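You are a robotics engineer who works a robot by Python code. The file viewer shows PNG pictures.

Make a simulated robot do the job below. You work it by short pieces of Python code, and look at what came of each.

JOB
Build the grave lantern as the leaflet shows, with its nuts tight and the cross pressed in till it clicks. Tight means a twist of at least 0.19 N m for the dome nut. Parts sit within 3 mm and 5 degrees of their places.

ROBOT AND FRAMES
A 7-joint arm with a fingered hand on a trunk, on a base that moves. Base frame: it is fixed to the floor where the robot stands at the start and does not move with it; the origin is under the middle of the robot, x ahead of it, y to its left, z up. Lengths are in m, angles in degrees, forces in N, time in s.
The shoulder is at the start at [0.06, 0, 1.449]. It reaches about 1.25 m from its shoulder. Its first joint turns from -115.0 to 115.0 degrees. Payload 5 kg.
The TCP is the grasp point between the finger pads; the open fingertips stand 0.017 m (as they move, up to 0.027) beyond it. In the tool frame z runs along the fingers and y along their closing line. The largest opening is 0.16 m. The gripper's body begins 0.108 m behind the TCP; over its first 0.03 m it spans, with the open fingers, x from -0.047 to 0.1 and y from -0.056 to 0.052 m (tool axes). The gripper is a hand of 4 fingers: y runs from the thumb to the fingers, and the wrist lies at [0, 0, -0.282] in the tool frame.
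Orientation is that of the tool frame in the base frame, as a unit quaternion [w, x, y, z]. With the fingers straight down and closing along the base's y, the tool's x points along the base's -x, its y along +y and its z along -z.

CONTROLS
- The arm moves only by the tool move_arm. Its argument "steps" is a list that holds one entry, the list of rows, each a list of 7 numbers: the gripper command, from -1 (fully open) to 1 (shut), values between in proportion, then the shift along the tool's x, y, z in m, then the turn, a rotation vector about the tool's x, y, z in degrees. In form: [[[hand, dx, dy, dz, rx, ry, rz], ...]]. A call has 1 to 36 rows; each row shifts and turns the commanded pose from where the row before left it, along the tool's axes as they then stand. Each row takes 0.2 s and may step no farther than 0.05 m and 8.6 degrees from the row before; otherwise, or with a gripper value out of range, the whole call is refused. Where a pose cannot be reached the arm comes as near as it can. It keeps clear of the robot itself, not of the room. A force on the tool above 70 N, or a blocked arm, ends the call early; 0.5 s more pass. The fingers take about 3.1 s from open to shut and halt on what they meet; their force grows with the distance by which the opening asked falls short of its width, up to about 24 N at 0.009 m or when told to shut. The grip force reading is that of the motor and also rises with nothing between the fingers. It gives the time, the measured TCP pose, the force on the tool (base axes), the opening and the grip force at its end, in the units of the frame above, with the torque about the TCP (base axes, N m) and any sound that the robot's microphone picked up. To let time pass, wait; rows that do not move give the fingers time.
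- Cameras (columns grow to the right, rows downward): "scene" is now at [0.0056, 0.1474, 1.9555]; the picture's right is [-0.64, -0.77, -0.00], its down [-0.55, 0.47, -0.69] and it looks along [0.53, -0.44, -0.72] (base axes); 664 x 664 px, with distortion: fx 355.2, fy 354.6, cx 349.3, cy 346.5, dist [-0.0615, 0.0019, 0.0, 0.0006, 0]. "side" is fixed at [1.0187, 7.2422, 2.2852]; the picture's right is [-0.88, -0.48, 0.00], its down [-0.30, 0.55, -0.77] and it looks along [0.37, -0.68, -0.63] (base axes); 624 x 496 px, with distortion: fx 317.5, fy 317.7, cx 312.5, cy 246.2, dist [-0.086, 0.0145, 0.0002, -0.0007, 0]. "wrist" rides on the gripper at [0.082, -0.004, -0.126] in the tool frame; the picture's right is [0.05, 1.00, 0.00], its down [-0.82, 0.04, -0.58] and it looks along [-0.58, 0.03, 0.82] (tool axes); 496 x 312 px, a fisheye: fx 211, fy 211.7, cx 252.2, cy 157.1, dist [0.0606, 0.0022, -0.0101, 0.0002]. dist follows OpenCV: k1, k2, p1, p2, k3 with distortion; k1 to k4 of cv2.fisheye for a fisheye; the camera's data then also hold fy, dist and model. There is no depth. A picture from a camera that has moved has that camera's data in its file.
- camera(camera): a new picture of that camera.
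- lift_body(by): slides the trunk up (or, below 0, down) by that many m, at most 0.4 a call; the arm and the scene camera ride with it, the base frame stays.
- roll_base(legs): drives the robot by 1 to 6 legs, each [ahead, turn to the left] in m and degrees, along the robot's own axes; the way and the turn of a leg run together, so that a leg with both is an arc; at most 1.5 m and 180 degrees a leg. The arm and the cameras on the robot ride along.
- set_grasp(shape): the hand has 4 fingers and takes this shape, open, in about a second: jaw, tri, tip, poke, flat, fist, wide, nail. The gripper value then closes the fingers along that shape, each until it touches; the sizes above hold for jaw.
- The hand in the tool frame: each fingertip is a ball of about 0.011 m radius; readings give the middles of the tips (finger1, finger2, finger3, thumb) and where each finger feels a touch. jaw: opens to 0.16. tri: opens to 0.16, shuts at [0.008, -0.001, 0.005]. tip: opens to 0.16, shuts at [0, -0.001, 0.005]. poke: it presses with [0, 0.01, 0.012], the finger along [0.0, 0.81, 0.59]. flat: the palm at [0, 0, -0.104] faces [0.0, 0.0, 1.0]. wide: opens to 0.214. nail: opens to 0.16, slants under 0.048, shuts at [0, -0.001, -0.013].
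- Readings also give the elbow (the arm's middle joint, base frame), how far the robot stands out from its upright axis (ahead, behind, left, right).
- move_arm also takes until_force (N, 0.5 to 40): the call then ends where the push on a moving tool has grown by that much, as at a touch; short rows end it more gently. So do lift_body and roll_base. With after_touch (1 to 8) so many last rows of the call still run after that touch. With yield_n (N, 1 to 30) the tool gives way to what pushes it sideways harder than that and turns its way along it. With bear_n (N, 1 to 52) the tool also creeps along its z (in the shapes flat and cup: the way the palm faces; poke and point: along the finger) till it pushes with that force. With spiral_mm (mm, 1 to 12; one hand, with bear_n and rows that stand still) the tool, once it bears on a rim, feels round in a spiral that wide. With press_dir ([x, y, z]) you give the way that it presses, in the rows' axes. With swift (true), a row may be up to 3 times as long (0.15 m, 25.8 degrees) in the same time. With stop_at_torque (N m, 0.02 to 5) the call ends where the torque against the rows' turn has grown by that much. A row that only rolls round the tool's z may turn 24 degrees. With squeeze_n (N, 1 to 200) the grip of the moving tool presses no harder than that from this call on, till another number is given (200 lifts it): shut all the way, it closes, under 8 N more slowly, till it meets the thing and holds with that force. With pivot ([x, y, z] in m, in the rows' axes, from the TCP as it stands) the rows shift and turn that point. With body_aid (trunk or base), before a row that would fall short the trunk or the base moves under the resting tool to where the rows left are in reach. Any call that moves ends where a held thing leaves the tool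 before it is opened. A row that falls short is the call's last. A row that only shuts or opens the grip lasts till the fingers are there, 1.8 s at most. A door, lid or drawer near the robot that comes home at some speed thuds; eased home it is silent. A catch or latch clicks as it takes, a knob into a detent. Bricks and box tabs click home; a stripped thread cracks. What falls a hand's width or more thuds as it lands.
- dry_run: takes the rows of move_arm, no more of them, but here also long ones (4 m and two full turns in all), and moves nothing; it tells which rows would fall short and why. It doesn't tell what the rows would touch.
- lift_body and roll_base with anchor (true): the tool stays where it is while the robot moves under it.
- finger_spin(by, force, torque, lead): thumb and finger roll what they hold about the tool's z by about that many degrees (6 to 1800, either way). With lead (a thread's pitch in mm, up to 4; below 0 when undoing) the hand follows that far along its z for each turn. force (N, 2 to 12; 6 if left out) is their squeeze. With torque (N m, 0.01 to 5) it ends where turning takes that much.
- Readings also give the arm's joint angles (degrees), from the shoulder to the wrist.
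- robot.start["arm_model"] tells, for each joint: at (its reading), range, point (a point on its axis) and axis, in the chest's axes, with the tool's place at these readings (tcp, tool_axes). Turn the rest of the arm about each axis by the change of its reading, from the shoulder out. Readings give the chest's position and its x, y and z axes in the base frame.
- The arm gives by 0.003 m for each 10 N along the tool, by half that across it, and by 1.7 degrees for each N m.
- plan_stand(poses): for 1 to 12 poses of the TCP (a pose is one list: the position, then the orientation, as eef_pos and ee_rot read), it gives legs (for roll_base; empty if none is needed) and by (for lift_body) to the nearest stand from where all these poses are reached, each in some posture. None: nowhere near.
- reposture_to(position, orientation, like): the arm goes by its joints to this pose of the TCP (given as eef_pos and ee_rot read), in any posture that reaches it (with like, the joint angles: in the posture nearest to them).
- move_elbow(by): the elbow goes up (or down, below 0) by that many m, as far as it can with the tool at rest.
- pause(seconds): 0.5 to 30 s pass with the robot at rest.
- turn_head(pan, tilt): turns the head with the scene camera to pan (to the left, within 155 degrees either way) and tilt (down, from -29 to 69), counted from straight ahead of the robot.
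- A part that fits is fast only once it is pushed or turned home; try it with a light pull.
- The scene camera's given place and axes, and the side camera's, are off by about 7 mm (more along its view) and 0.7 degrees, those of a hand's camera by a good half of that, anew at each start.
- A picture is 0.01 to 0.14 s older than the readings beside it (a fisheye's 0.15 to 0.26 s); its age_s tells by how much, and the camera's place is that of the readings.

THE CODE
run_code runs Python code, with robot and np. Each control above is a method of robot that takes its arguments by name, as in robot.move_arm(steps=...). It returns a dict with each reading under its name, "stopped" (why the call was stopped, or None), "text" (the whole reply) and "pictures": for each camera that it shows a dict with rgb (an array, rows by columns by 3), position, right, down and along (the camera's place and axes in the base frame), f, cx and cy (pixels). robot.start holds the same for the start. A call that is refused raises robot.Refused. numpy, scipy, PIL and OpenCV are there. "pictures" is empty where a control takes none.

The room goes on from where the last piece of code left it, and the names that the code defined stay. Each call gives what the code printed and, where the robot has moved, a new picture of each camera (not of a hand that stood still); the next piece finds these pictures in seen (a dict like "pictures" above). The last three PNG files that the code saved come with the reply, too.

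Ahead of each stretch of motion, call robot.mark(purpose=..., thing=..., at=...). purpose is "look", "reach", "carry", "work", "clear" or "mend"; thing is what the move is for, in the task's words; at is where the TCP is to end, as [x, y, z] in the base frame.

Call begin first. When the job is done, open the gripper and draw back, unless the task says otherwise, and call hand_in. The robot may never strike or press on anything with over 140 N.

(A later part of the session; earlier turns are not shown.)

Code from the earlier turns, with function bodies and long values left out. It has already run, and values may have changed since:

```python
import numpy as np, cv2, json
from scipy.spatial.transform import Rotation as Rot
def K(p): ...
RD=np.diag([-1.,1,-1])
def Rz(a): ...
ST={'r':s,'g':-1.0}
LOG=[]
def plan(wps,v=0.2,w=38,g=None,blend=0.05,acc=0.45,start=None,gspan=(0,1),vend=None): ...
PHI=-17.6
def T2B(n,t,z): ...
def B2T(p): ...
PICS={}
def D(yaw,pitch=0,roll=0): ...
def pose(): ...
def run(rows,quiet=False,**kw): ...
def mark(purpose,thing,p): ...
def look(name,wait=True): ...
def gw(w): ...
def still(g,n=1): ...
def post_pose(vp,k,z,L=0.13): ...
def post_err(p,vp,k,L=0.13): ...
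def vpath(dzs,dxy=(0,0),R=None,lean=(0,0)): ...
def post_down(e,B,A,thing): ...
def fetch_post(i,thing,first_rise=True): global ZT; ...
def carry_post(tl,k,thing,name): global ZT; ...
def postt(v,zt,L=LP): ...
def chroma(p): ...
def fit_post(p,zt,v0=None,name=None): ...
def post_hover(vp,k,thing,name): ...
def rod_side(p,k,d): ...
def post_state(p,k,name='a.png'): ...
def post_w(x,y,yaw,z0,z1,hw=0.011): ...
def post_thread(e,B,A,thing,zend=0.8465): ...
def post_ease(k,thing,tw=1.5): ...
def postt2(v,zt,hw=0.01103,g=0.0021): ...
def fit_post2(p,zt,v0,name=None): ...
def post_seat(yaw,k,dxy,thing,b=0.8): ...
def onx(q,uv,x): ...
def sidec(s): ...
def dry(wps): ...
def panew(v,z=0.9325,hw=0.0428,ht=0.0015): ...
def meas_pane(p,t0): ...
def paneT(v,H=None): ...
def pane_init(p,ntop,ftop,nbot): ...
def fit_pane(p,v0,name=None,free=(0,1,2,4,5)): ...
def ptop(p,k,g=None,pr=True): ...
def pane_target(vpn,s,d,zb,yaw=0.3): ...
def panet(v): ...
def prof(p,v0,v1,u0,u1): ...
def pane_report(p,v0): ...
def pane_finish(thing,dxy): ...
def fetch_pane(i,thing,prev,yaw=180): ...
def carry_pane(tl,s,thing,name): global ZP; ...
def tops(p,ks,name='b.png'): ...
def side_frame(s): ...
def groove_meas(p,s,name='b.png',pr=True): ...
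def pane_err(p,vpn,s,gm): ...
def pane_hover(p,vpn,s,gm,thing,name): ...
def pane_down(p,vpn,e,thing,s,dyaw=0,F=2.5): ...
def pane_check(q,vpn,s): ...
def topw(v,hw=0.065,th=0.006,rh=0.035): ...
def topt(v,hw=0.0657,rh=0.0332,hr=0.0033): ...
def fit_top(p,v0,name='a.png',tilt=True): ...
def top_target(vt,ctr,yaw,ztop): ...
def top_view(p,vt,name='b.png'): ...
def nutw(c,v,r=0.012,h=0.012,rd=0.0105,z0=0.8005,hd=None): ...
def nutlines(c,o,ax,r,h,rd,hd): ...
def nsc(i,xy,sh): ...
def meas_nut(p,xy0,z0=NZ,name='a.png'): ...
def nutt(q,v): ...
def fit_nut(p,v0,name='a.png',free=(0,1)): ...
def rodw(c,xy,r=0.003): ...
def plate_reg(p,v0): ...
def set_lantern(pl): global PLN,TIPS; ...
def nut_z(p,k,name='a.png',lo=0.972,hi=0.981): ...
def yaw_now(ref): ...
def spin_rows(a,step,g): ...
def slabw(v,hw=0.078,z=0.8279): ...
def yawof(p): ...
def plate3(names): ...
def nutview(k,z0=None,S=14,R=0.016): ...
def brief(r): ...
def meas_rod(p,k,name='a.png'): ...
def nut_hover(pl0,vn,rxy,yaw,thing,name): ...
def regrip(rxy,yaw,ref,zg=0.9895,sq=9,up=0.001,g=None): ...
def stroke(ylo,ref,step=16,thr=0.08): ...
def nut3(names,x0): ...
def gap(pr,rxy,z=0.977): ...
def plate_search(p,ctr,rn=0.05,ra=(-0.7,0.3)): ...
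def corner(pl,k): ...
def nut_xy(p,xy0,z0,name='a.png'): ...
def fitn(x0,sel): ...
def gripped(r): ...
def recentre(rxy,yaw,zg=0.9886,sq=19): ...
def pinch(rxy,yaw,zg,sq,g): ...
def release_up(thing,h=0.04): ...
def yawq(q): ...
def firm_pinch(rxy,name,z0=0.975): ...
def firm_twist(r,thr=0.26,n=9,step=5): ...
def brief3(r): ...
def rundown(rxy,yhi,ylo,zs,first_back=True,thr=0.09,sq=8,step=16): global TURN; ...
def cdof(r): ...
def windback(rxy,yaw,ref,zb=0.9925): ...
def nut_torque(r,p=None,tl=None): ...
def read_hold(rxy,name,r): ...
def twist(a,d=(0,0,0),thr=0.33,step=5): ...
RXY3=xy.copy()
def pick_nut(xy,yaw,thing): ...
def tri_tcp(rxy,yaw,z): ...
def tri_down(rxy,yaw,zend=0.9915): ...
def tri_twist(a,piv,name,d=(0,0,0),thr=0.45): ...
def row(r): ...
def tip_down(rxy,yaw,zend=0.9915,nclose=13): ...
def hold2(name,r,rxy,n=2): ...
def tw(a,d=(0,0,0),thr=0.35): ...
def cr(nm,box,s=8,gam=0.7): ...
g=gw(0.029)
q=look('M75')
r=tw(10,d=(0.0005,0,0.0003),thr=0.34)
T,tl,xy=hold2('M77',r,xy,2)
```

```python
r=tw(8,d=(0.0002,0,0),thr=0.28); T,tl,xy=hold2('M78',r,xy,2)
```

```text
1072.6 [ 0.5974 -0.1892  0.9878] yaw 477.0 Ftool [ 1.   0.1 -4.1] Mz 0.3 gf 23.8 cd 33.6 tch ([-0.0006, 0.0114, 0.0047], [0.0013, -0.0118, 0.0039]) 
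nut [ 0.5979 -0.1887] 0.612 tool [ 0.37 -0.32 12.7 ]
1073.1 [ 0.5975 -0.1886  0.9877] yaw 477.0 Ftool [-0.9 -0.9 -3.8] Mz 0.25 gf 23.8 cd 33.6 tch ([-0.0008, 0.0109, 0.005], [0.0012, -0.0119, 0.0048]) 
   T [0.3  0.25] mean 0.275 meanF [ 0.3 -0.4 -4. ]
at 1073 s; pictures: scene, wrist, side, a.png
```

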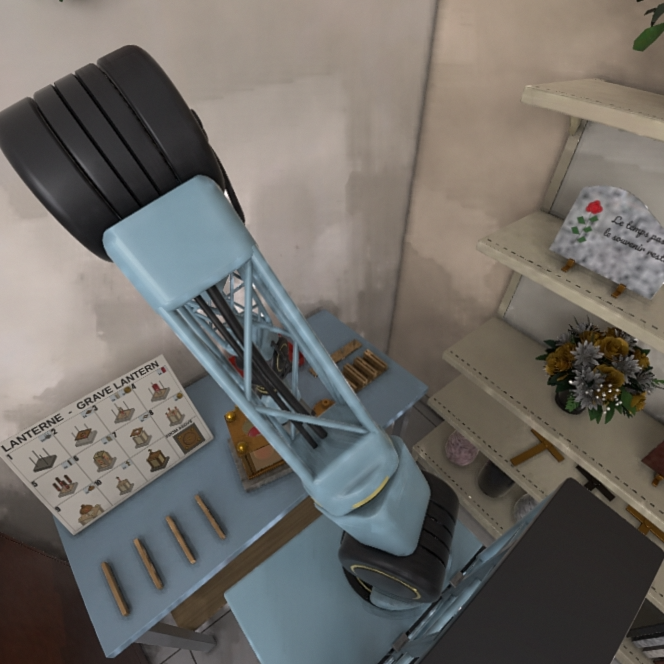

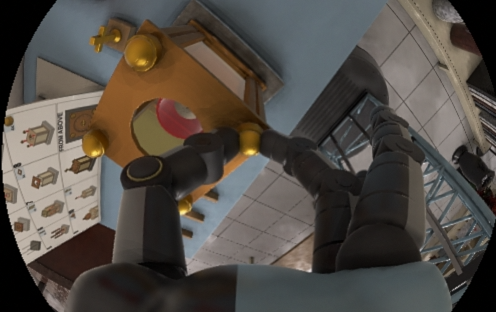

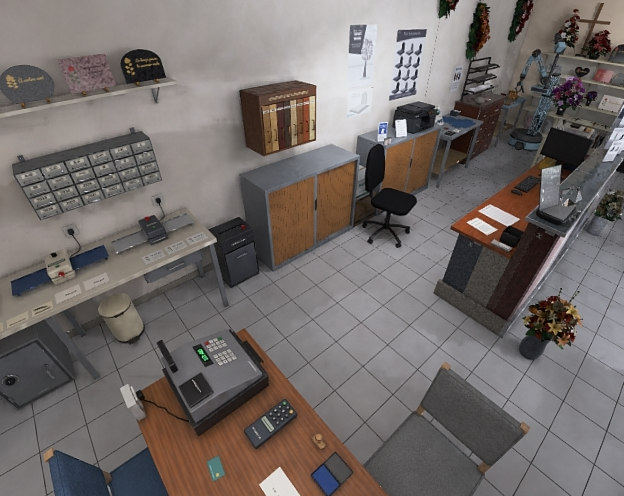

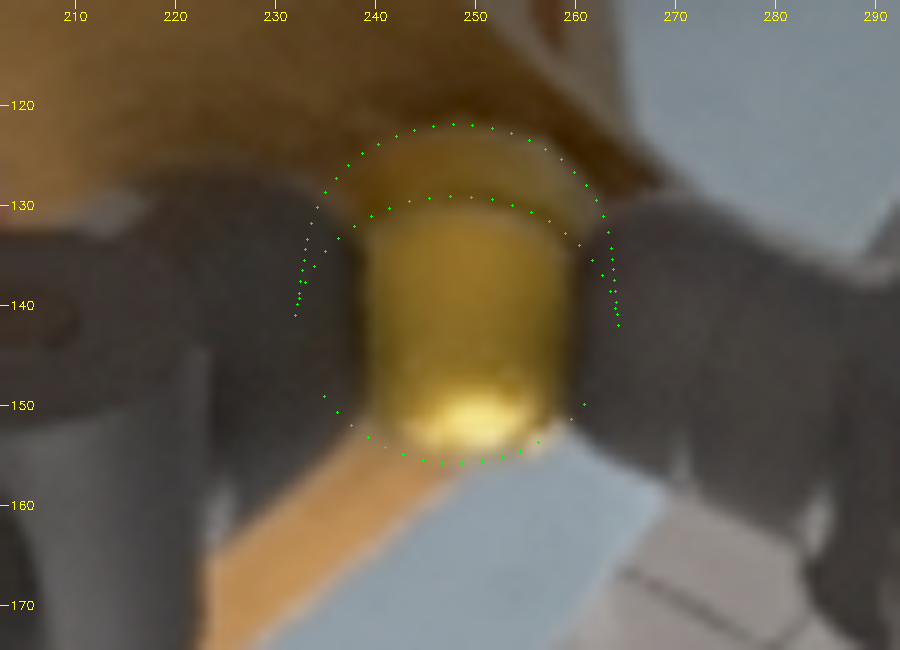

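```python
r=release_up('dome nut 4',0.03); brief(r)
if cdof(r)<0.05 or (r.get('touch') and any(x is not None for x in r['touch'])): r=run(still(gw(0.034),2),quiet=True); brief(r)
pls=[plate_reg(PICS[n],PLN)[0] for n in ['M75','M76','M77','M78']]; print(np.round(pls,4))
set_lantern(np.mean(pls,0)); x3=np.array(corner(PLN,'BR')[:2]); print(x3,RXY3,corner(PLN,'FR'))
p0,R0=pose(); b0=B2T(p0); Y3=150
mark('reach','dome nut 3',T2B(*x3,0.9877))
wps=[(T2B(b0[0],b0[1],1.024),R0),(T2B(*x3,1.024),D(Y3)),(T2B(*x3,0.9918),D(Y3))]
r=run(plan(wps,v=0.12,w=36,acc=0.22,blend=0.012,g=gw(0.033)),quiet=True); brief(r)
q=look('M79'); xy=nut_xy(q,x3,0.975,'a.png'); print(plate_reg(q,PLN)); brief(ST['r'])
```

```text
1074.8 [ 0.5976 -0.1886  0.9891] yaw 476.4 Ftool [ 0.2 -0.2  0.2] Mz 0.0 gf 0.0 cd 57.4 tch None 
[[ 0.6589 -0.1521 -0.2558]
 [ 0.6579 -0.1522 -0.2531]
 [ 0.6577 -0.1521 -0.2529]
 [ 0.6578 -0.1517 -0.2529]]
[ 0.6937 -0.2126] [ 0.6953 -0.2126] [ 0.5975 -0.1877]
1077.3 [ 0.6939 -0.2127  0.9916] yaw 149.9 Ftool [ 0.2  0.5 -0.6] Mz 0.02 gf 0.0 cd 55.3 tch None 
nut [ 0.6956 -0.2121] 0.489 tool [ 1.19 -1.44 16.63]
(array([ 0.6577, -0.1518, -0.2658]), np.float64(0.4147959654773102))
1077.8 [ 0.6938 -0.2127  0.9916] yaw 149.9 Ftool [ 0.1 -0.  -0.1] Mz 0.03 gf 0.0 cd 55.3 tch None
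at 1078 s; pictures: scene, wrist, side, a.png
```

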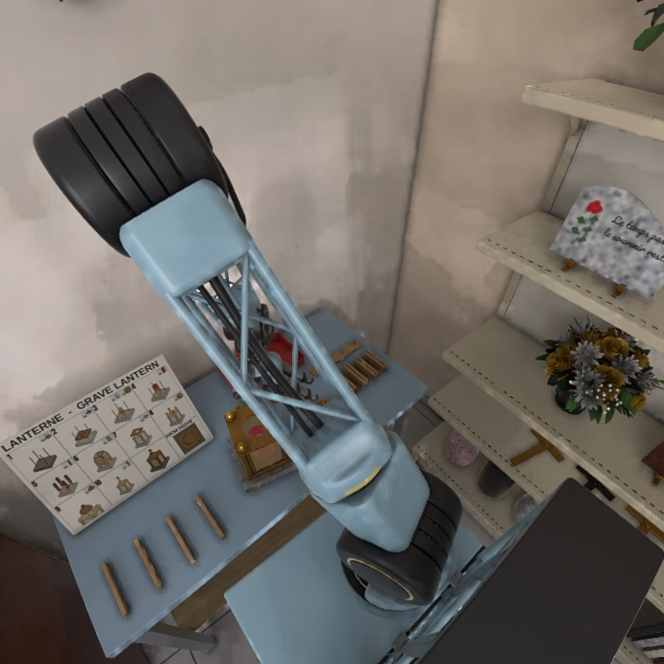

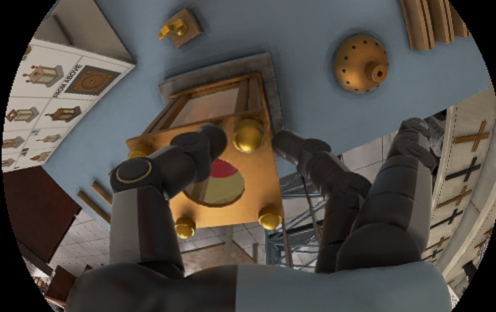

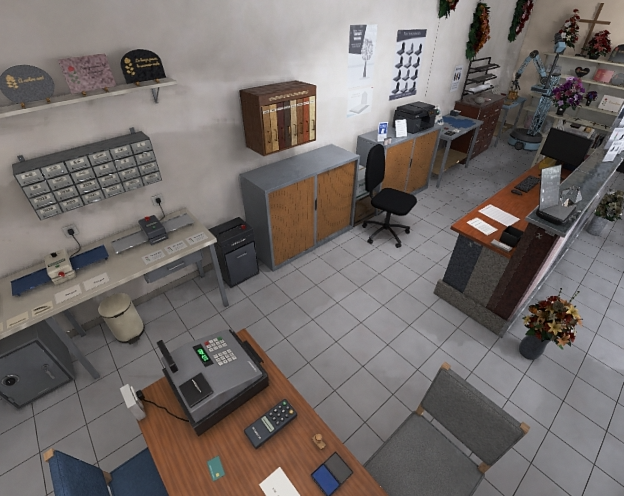

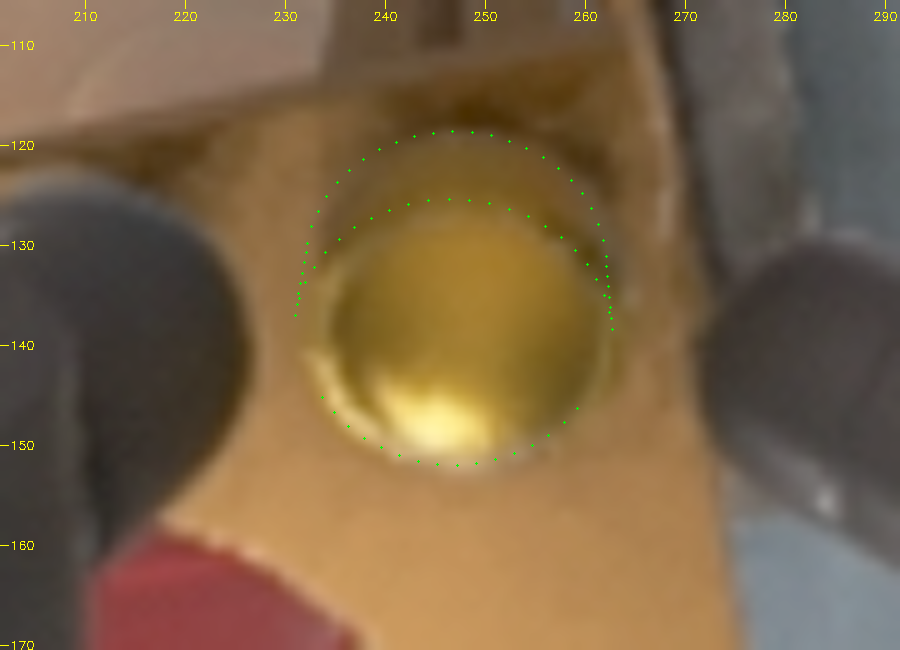

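```python
r=run([[gw(0.028),0.0003,-0.0005,0.0017,0,0,0],[gw(0.026),0.0003,-0.0004,0.0016,0,0,0]]+still(gw(0.002))+[[gw(0.002),0,0,0.0009,0,0,0]]+still(gw(0.002)),squeeze_n=24,quiet=True); brief(r)
T,tl,xy=hold2('M80',r,xy)
```

```text
1079.7 [ 0.6958 -0.2154  0.9869] yaw 150.0 Ftool [ 0.7  0.2 -2.8] Mz 0.01 gf 24.7 cd 33.6 tch ([-0.0003, 0.0102, 0.0038], [0.0, -0.0121, 0.0038]) 
nut [ 0.6956 -0.2146] 0.499 tool [ 0.41  0.05 12.1 ]
1080.2 [ 0.6953 -0.2144  0.9871] yaw 149.9 Ftool [ 0.3  1.6 -1.4] Mz 0.04 gf 24.3 cd 33.4 tch ([-0.0001, 0.0108, 0.0051], [-0.0006, -0.0115, 0.0036]) 
   T [0.01 0.04] mean 0.025 meanF [ 0.2  0.7 -1.9]
at 1080 s; pictures: scene, wrist, side, a.png
```

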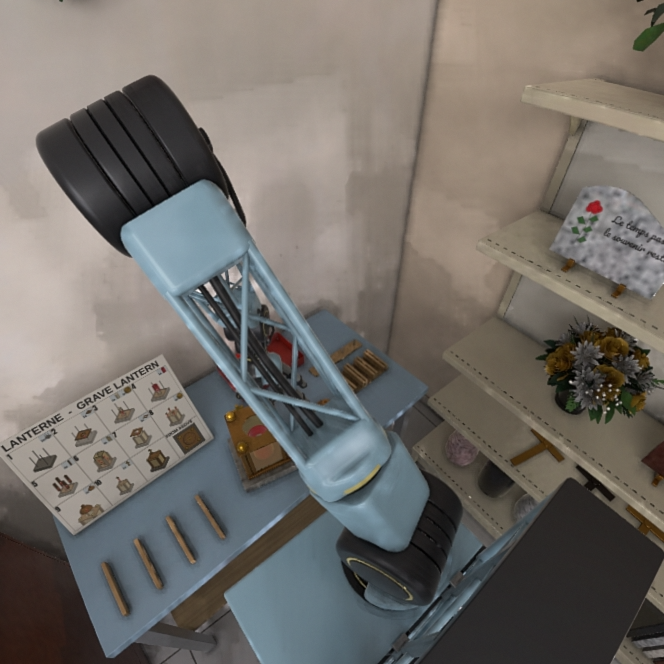

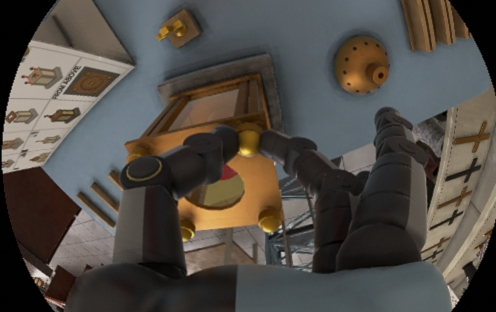

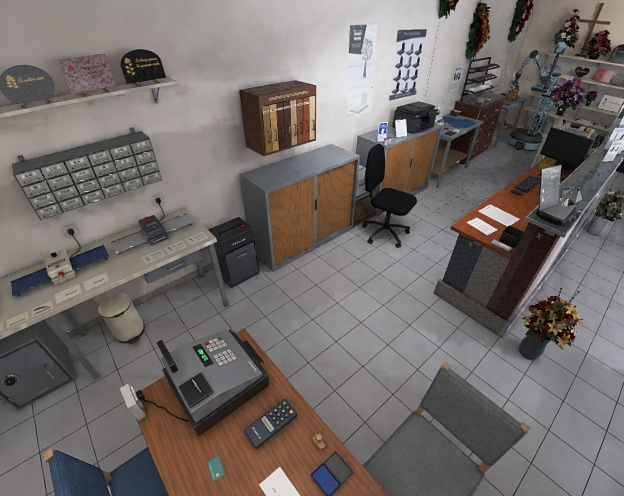

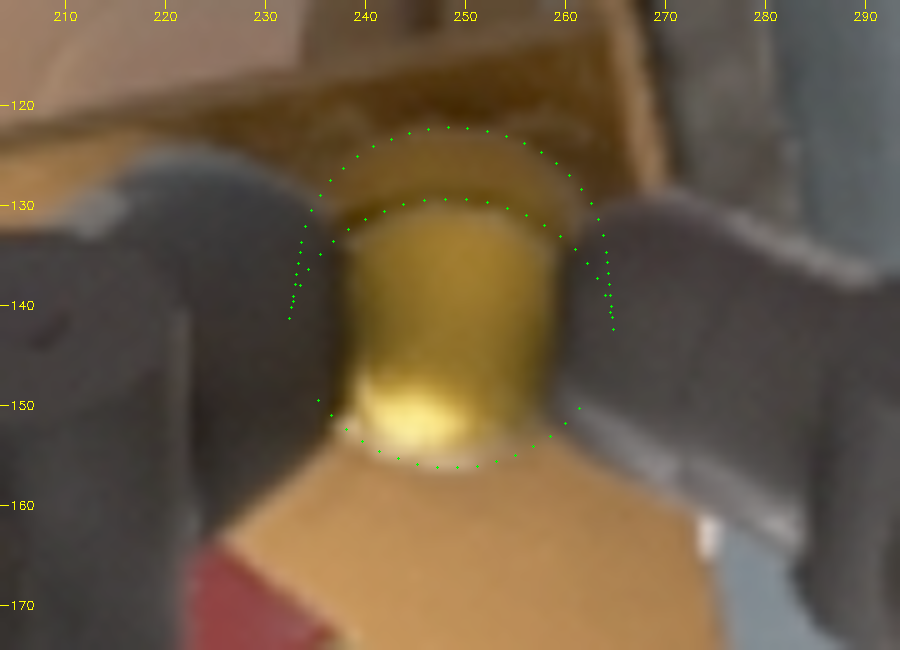

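```python
mark('work','dome nut 3',T2B(*xy,0.9872))
r=tw(7,d=(0.0,0,0.0003),thr=0.3); T,tl,xy=hold2('M81',r,xy,2)
```

```text
1081.1 [ 0.6953 -0.2144  0.9871] yaw 143.0 Ftool [-0.1  0.9 -4.3] Mz 0.15 gf 24.2 cd 33.4 tch ([0.0001, 0.011, 0.0042], [0.0012, -0.0123, 0.0046]) 
nut [ 0.6948 -0.2141] 0.505 tool [-0.15  0.03 12.04]
1081.6 [ 0.6949 -0.2142  0.987 ] yaw 143.1 Ftool [-0.2  0.2 -3.1] Mz 0.14 gf 24.6 cd 33.4 tch ([-0.0003, 0.0104, 0.0043], [0.001, -0.0117, 0.0035]) 
   T [0.15 0.14] mean 0.145 meanF [-0.3  0.8 -3. ]
at 1082 s; pictures: scene, wrist, side, a.png
```

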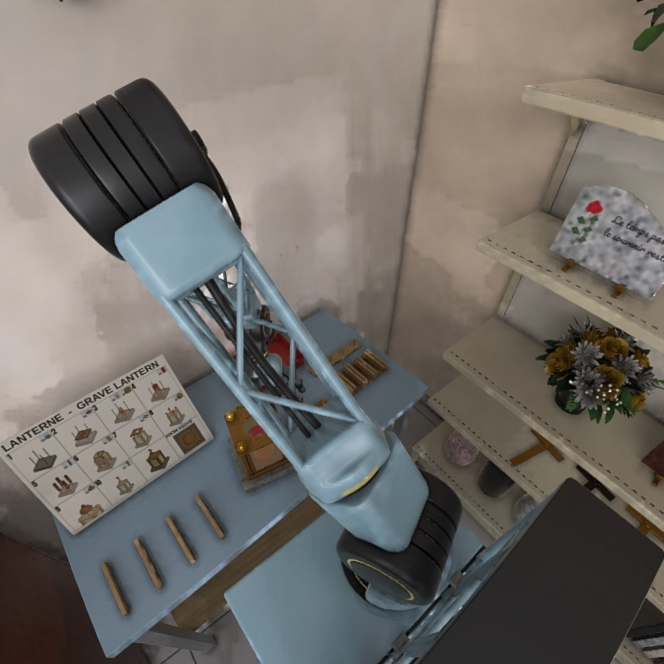

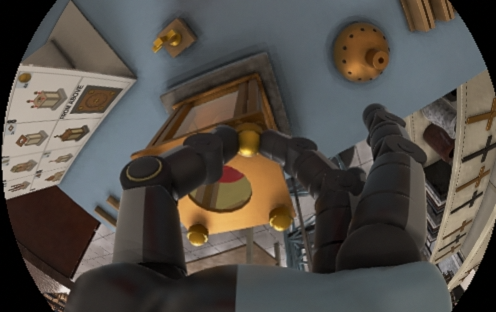

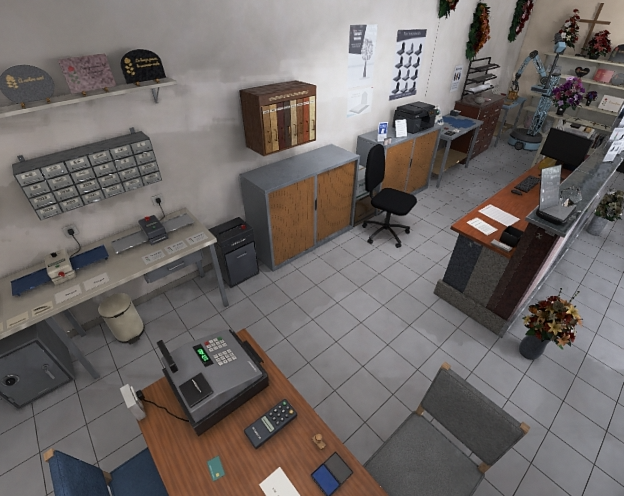

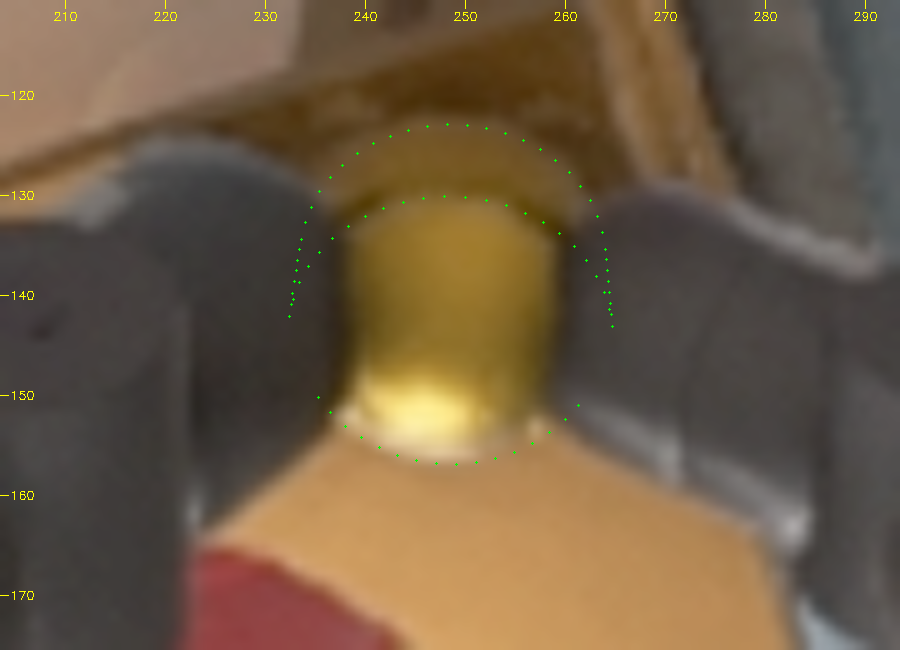

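```python
r=tw(4.2,thr=0.25); T,tl,xy=hold2('M82',r,xy,2)
```

```text
1082.2 [ 0.6952 -0.2145  0.987 ] yaw 139.0 Ftool [ 1.4  2.5 -3. ] Mz 0.16 gf 24.1 cd 33.4 tch ([-0.0003, 0.0112, 0.0045], [0.0015, -0.0122, 0.0044]) 
nut [ 0.695  -0.2147] 0.467 tool [ 0.41  0.73 12.6 ]
1082.7 [ 0.6951 -0.2139  0.9876] yaw 139.1 Ftool [ 2.2  3.1 -4.5] Mz 0.22 gf 24.2 cd 33.4 tch ([-0.0002, 0.0114, 0.0051], [0.0006, -0.0118, 0.0047]) 
   T [0.16 0.22] mean 0.19 meanF [ 1.9  2.6 -3.3]
at 1083 s; pictures: scene, wrist, side, a.png
```

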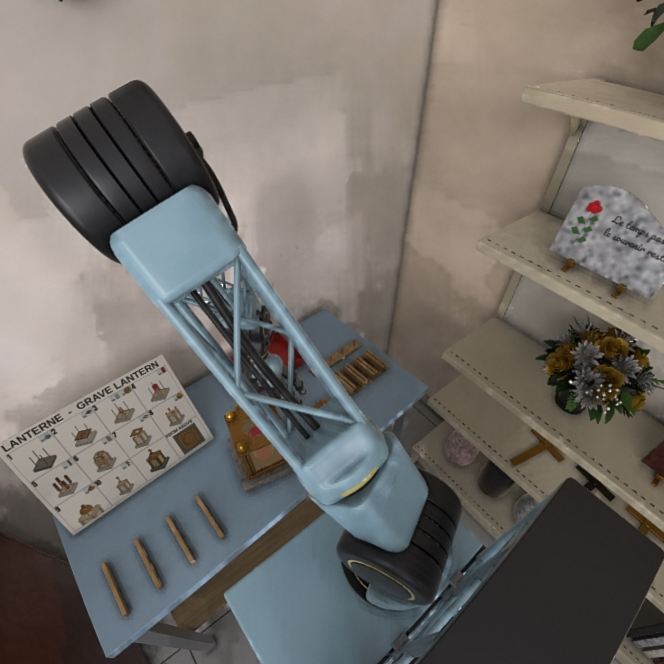

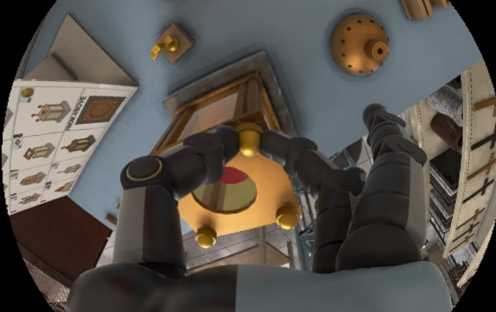

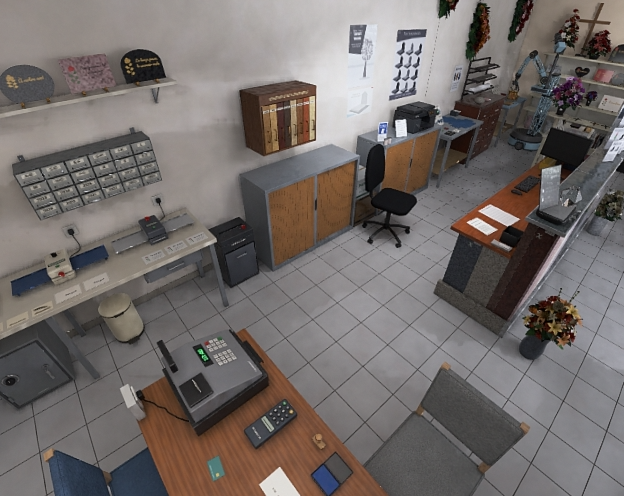

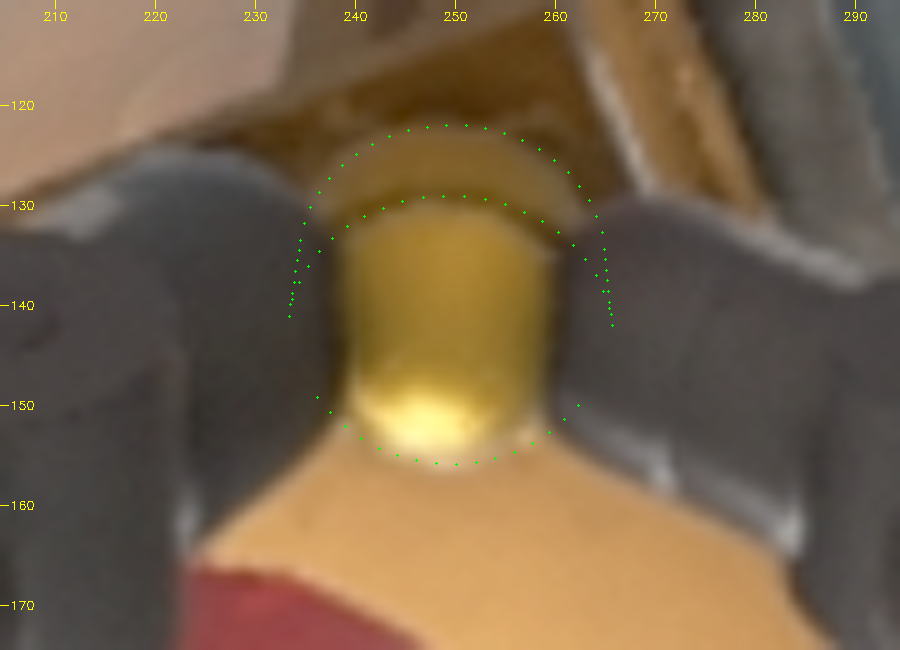

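```python
r=tw(4.2,d=(0,0.0003,0),thr=0.25); T,tl,xy=hold2('M83',r,xy,2)
```

```text
1083.5 [ 0.6951 -0.2135  0.9881] yaw 134.7 Ftool [ 3.   1.8 -2.9] Mz 0.22 gf 23.8 cd 33.4 tch ([-0.0011, 0.0108, 0.0053], [0.0015, -0.0125, 0.0043]) 
nut [ 0.6951 -0.2132] 0.462 tool [ 0.29  0.11 13.48]
1084.0 [ 0.6949 -0.213   0.9885] yaw 134.6 Ftool [ 1.1  1.  -3.4] Mz 0.22 gf 24.1 cd 33.4 tch ([-0.0012, 0.0113, 0.0058], [0.0014, -0.0123, 0.004]) 
   T [0.221 0.22 ] mean 0.221 meanF [ 1.3  1.3 -2.9]
at 1084 s; pictures: scene, wrist, side, a.png
```

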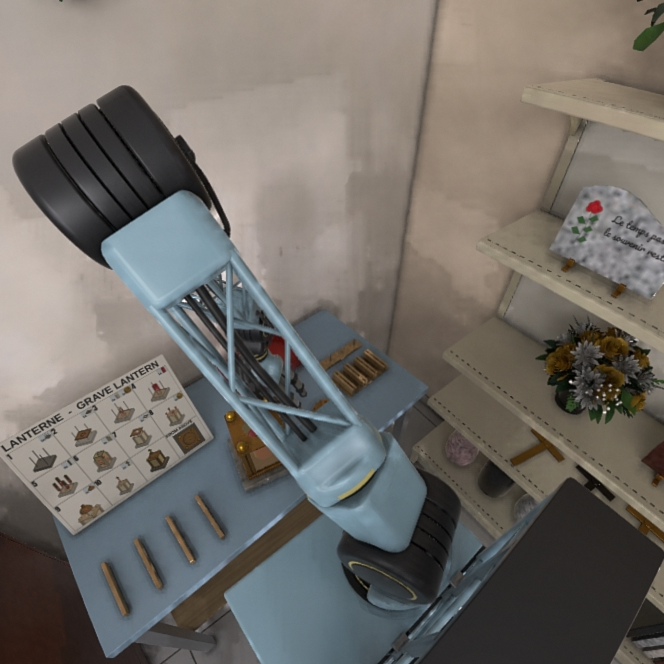

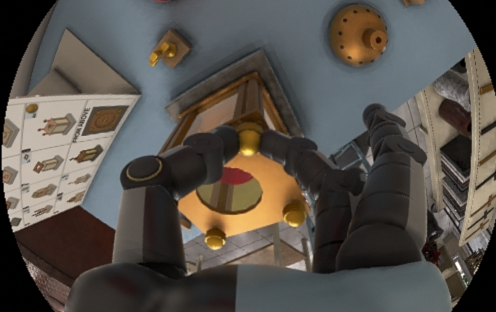

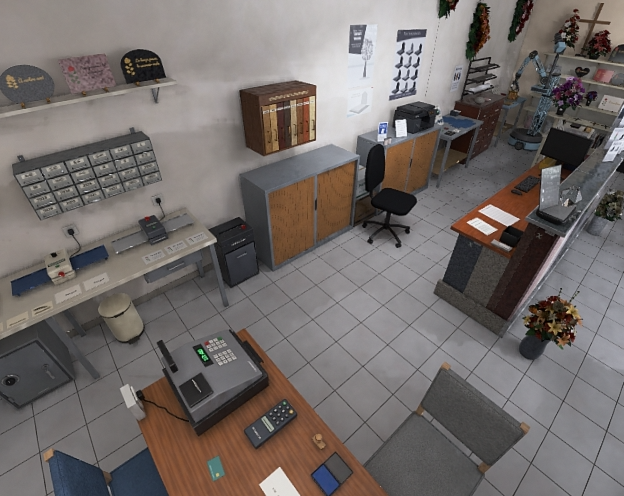

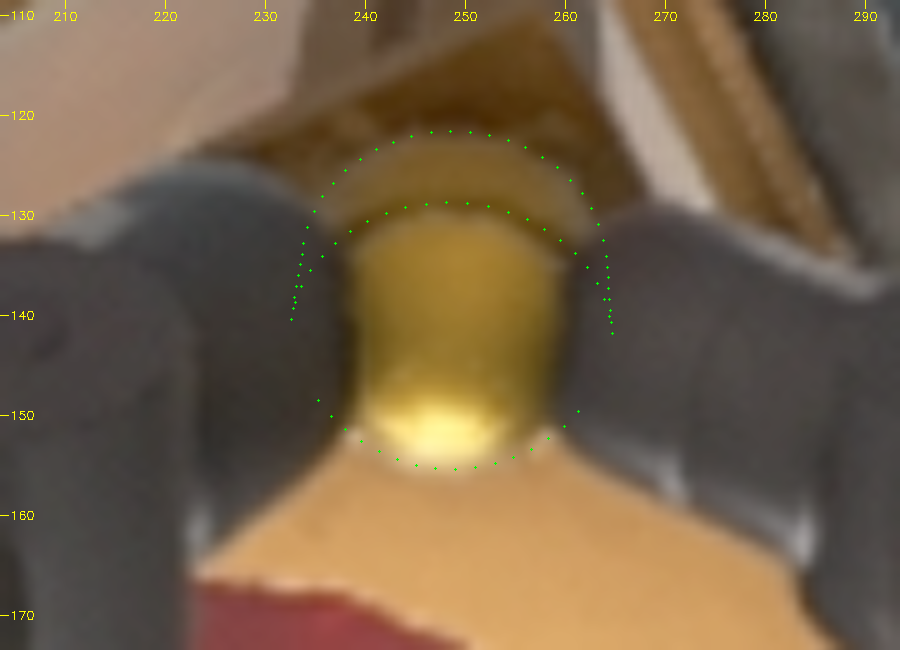

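```python
r=tw(4.2,d=(0,0,0.0004),thr=0.2); T,tl,xy=hold2('M84',r,xy,3)
```

```text
1084.6 [ 0.695  -0.2128  0.9884] yaw 130.5 Ftool [ 2.   0.7 -2.5] Mz 0.23 gf 24.6 cd 33.4 tch ([-0.0011, 0.0114, 0.0043], [0.0005, -0.0123, 0.0037]) 
nut [ 0.6938 -0.2146] 0.453 tool [ 0.85  1.88 13.64]
1085.6 [ 0.695  -0.2125  0.9889] yaw 130.6 Ftool [ 2.   0.7 -3.1] Mz 0.21 gf 23.3 cd 33.4 tch ([-0.0013, 0.0116, 0.0041], [0.0011, -0.0121, 0.0042]) 
   T [0.227 0.236 0.206] mean 0.223 meanF [ 2.3  0.4 -2.9]
at 1086 s; pictures: scene, wrist, side, a.png
```

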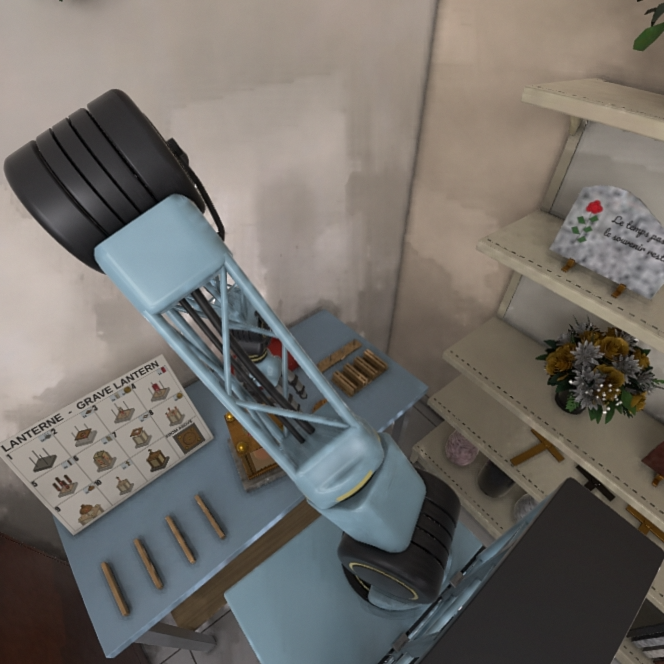

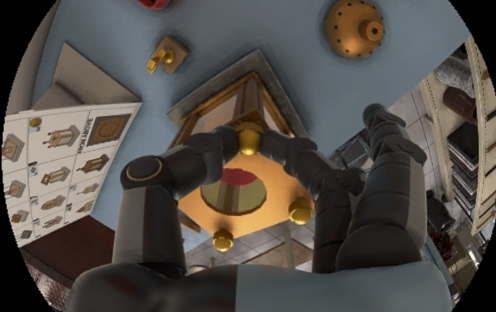

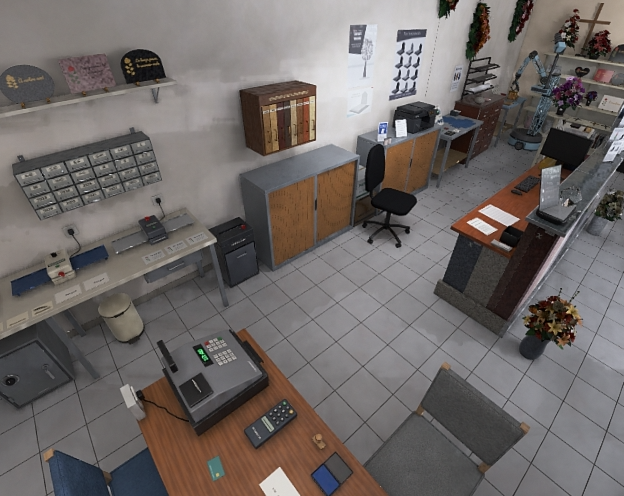

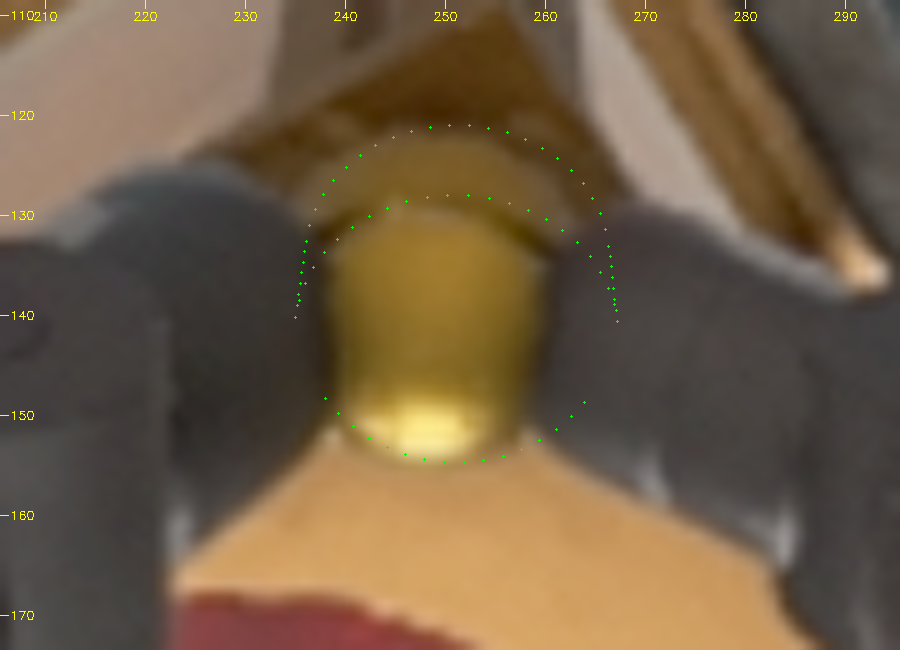

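```python
r=tw(4.2,d=(0,0,0.0004),thr=0.2); T,tl,xy=hold2('M85',r,xy,2)
```

```text
1086.3 [ 0.695  -0.2123  0.9887] yaw 126.5 Ftool [ 2.1  3.  -2.8] Mz 0.24 gf 23.7 cd 33.4 tch ([-0.001, 0.0118, 0.0048], [0.0005, -0.0124, 0.0038]) 
nut [ 0.6949 -0.2123] 0.435 tool [ 0.4  -0.05 13.6 ]
1086.8 [ 0.6946 -0.2121  0.9886] yaw 126.7 Ftool [ 1.7  4.  -3.3] Mz 0.23 gf 24.1 cd 33.4 tch ([-0.0003, 0.0121, 0.0059], [0.0004, -0.0117, 0.0046]) 
   T [0.241 0.231] mean 0.236 meanF [ 2.1  2.8 -3.5]
at 1087 s; pictures: scene, wrist, side, a.png
```

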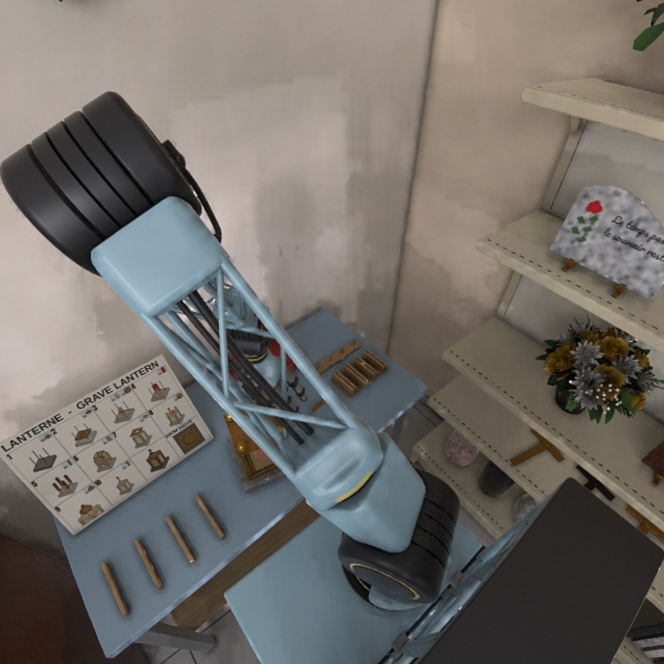

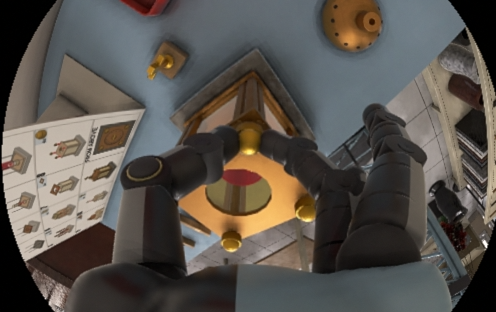

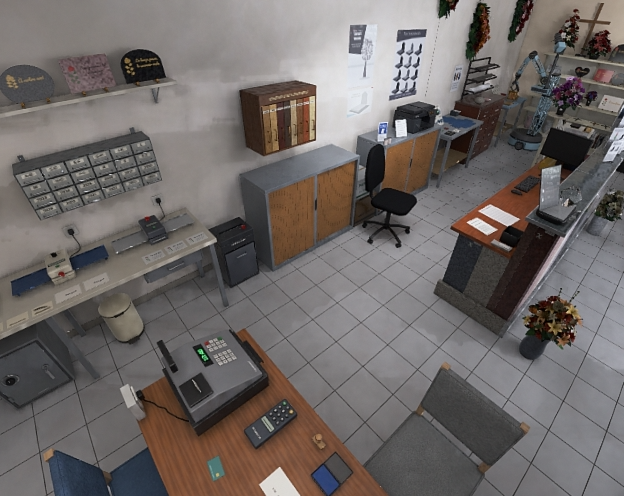

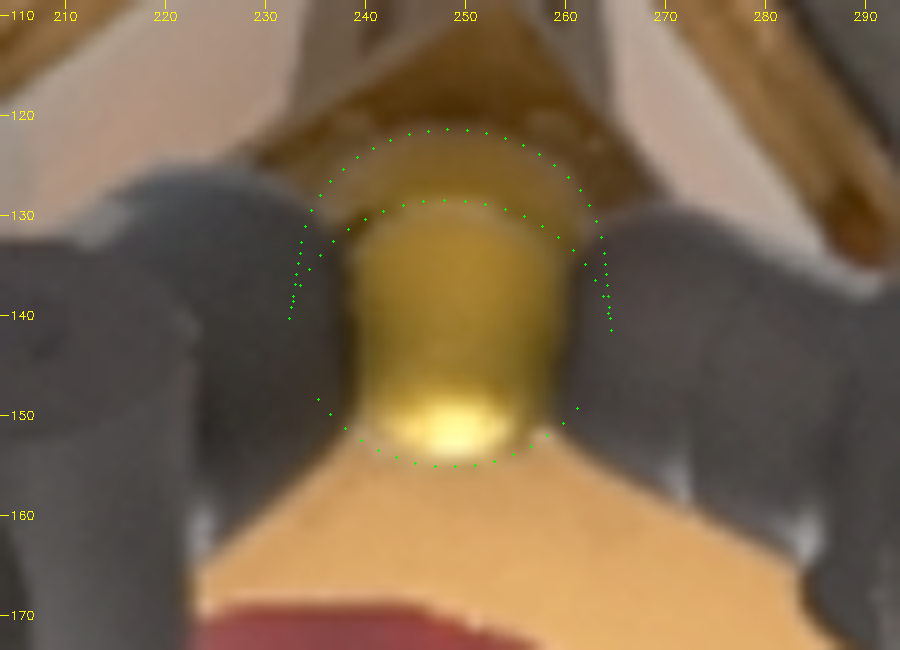

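```python
for r in LOG:
    if r['time_s'] in (578.8,583.1,655.3,695.5,769.0,775.2,783.8,791.7,836.2,913.1,951.6,954.7,1073.1,1086.8,633.7,820.3,931.2):
        p=np.array(r['eef_pos']); qq=r['ee_rot']; R=Rot.from_quat([qq[1],qq[2],qq[3],qq[0]]).as_matrix()
        y=Rot.from_matrix(Rz(-PHI)@R@RD).as_euler('ZYX',degrees=True)[0]%360
        print(r['time_s'],B2T(p).round(3),round(y),r['joint angles'])
print([(j['range']) for j in robot.start['arm_model']['joints']] if 'joints' in robot.start['arm_model'] else robot.start['arm_model'])
pls=[plate_reg(PICS[n],PLN)[0] for n in ['M80','M82','M83','M84','M85']]; print(np.round(pls,4))
```

```text
578.8 [ 0.693 -0.117  0.988] 40 [20.5, 33.9, 31.2, 129.3, -40.5, 26.4, -89.8]
583.1 [ 0.693 -0.117  0.987] 228 [-14.9, 30.4, -10.1, 128.9, 14.2, 21.8, 31.5]
633.7 [ 0.578 -0.008  0.818] 282 [-23.1, 49.9, -0.4, 136.7, -4.0, -6.6, 11.9]
655.3 [ 0.594 -0.119  0.99 ] 134 [41.1, 38.0, 53.9, 142.5, -68.6, 31.7, -156.0]
695.5 [ 0.594 -0.118  0.989] 315 [7.5, 25.6, 15.8, 142.4, -27.9, 14.6, -13.6]
769.0 [ 0.62  -0.084  0.989] 35 [24.6, 33.1, 40.9, 138.1, -54.2, 26.2, -65.6]
775.2 [ 0.627 -0.083  0.987] 353 [15.5, 30.0, 30.3, 137.9, -45.0, 21.4, -31.5]
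783.8 [ 0.719 -0.1    0.987] 345 [19.1, 36.1, 32.0, 125.2, -39.8, 29.1, -33.9]
791.7 [ 0.722 -0.095  0.987] 259 [0.4, 32.3, 10.1, 124.9, -13.1, 23.9, 28.8]
820.3 [ 0.577 -0.652  0.818] 360 [68.8, 59.0, 23.5, 104.7, -48.9, 27.2, -103.6]
836.2 [ 0.703 -0.199  0.99 ] 302 [18.9, 31.8, 18.2, 127.1, -23.1, 24.5, -17.1]
913.1 [ 0.705 -0.2    0.991] 133 [-19.0, 33.0, -26.2, 127.5, 33.7, 26.0, 100.0]
931.2 [ 0.58  -0.506  0.819] 180 [37.0, 51.4, -4.2, 120.8, 21.8, 8.4, 25.8]
951.6 [ 0.598 -0.187  0.989] 207 [-7.9, 25.1, -12.0, 141.9, 20.9, 14.2, 36.8]
954.7 [ 0.598 -0.187  0.989] 30 [-43.2, 37.0, -52.7, 141.7, 66.9, 31.6, 170.6]
1073.1 [ 0.597 -0.19   0.987] 117 [-27.8, 29.5, -34.6, 141.7, 51.7, 21.0, 97.0]
1086.8 [ 0.695 -0.212  0.989] 127 [-26.0, 35.8, -36.4, 128.5, 46.1, 29.2, 93.2]
{'at': [75.86, 59.47, -26.57, 93.14, 39.6, 37.15, 146.47], 'range': [[-112.0, 112.0], [-18.0, 155.0], [-147.0, 147.0], [2.0, 147.0], [-164.0, 164.0], [-115.0, 115.0], [-172.0, 172.0]], 'point': [[0.06, 0.0004, -0.0999], [0.06, 0.0004, 0.0001], [0.0915, -0.1247, 0.0762], [0.1511, -0.4403, 0.2205], [0.1102, -0.5518, 0.1231], [0.0055, -0.7096, -0.1267], [0.0055, -0.7096, -0.1967]], 'axis': [[0.0, -0.0003, -1.0], [0.9697, 0.2443, -0.0001], [0.2104, -0.8352, 0.5082], [0.9228, -0.002, -0.3853], [-0.3339, -0.5034, -0.7969], [0.8336, -0.5523, -0.0004], [-0.0004, 0.0001, -1.0]], 'slides': [False, False, False, False, False, False, False], 'tcp': [0.0054, -0.7095, -0.4084], 'tool_axes': [[-1.0, -0.0001, 0.0004], [-0.0001, 1.0, 0.0001], [-0.0004, 0.0001, -1.0]]}
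[[ 0.6595 -0.1531 -0.2526]
 [ 0.6595 -0.1526 -0.2512]
 [ 0.6583 -0.1513 -0.2455]
 [ 0.6578 -0.1506 -0.2474]
 [ 0.658  -0.1502 -0.257 ]]
at 1087 s; pictures: none, as the robot has not moved
```

```python
def hop(k,thing,prev,yaw,name):
    r=release_up(prev,0.03); brief(r)
    if cdof(r)<0.05 or (r.get('touch') and any(x is not None for x in r['touch'])): r=run(still(gw(0.034),2),quiet=True); brief(r)
    x=np.array(corner(PLN,k)[:2]); p0,R0=pose(); b0=B2T(p0); y0=yaw_now(yaw)
    mark('reach',thing,T2B(*x,0.9877))
    wps=[(T2B(b0[0],b0[1],1.026),R0)]
    if abs(yaw-y0)>100: wps.append((T2B(*((b0[:2]+x)/2),1.028),D((y0+yaw)/2)))
    wps+=[(T2B(*x,1.026),D(yaw)),(T2B(*x,0.9918),D(yaw))]
    r=run(plan(wps,v=0.13,w=40,acc=0.24,blend=0.012,g=gw(0.033)),quiet=True); brief(r)
    q=look(name); xy=nut_xy(q,x,0.975,'a.png'); print(x,plate_reg(q,PLN)); brief(ST['r'])
    return xy,q['tR'].T@(T2B(*xy,0.975)-q['tp'])
set_lantern(np.array([0.6583,-0.1516,-0.254]))
xy,tl=hop('FL','dome nut 2','dome nut 3',121,'M86')
```

```text
1088.4 [ 0.6937 -0.2138  0.9885] yaw 126.0 Ftool [-0.1  0.2  0.3] Mz -0.02 gf 0.1 cd 56.5 tch None 
1091.3 [ 0.622  -0.0908  0.9918] yaw 121.1 Ftool [-0.1  0.1  0. ] Mz 0.01 gf 0.0 cd 55.8 tch None 
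nut [ 0.6218 -0.0926] 0.872 tool [ 1.53  0.75 17.02]
[ 0.6227 -0.091 ] (array([ 0.6584, -0.152 , -0.2503]), np.float64(0.4412099163378221))
1091.8 [ 0.6216 -0.091   0.992 ] yaw 121.1 Ftool [-0.9 -0.3 -0.4] Mz 0.02 gf 0.0 cd 55.8 tch None
at 1092 s; pictures: scene, wrist, side, a.png
```

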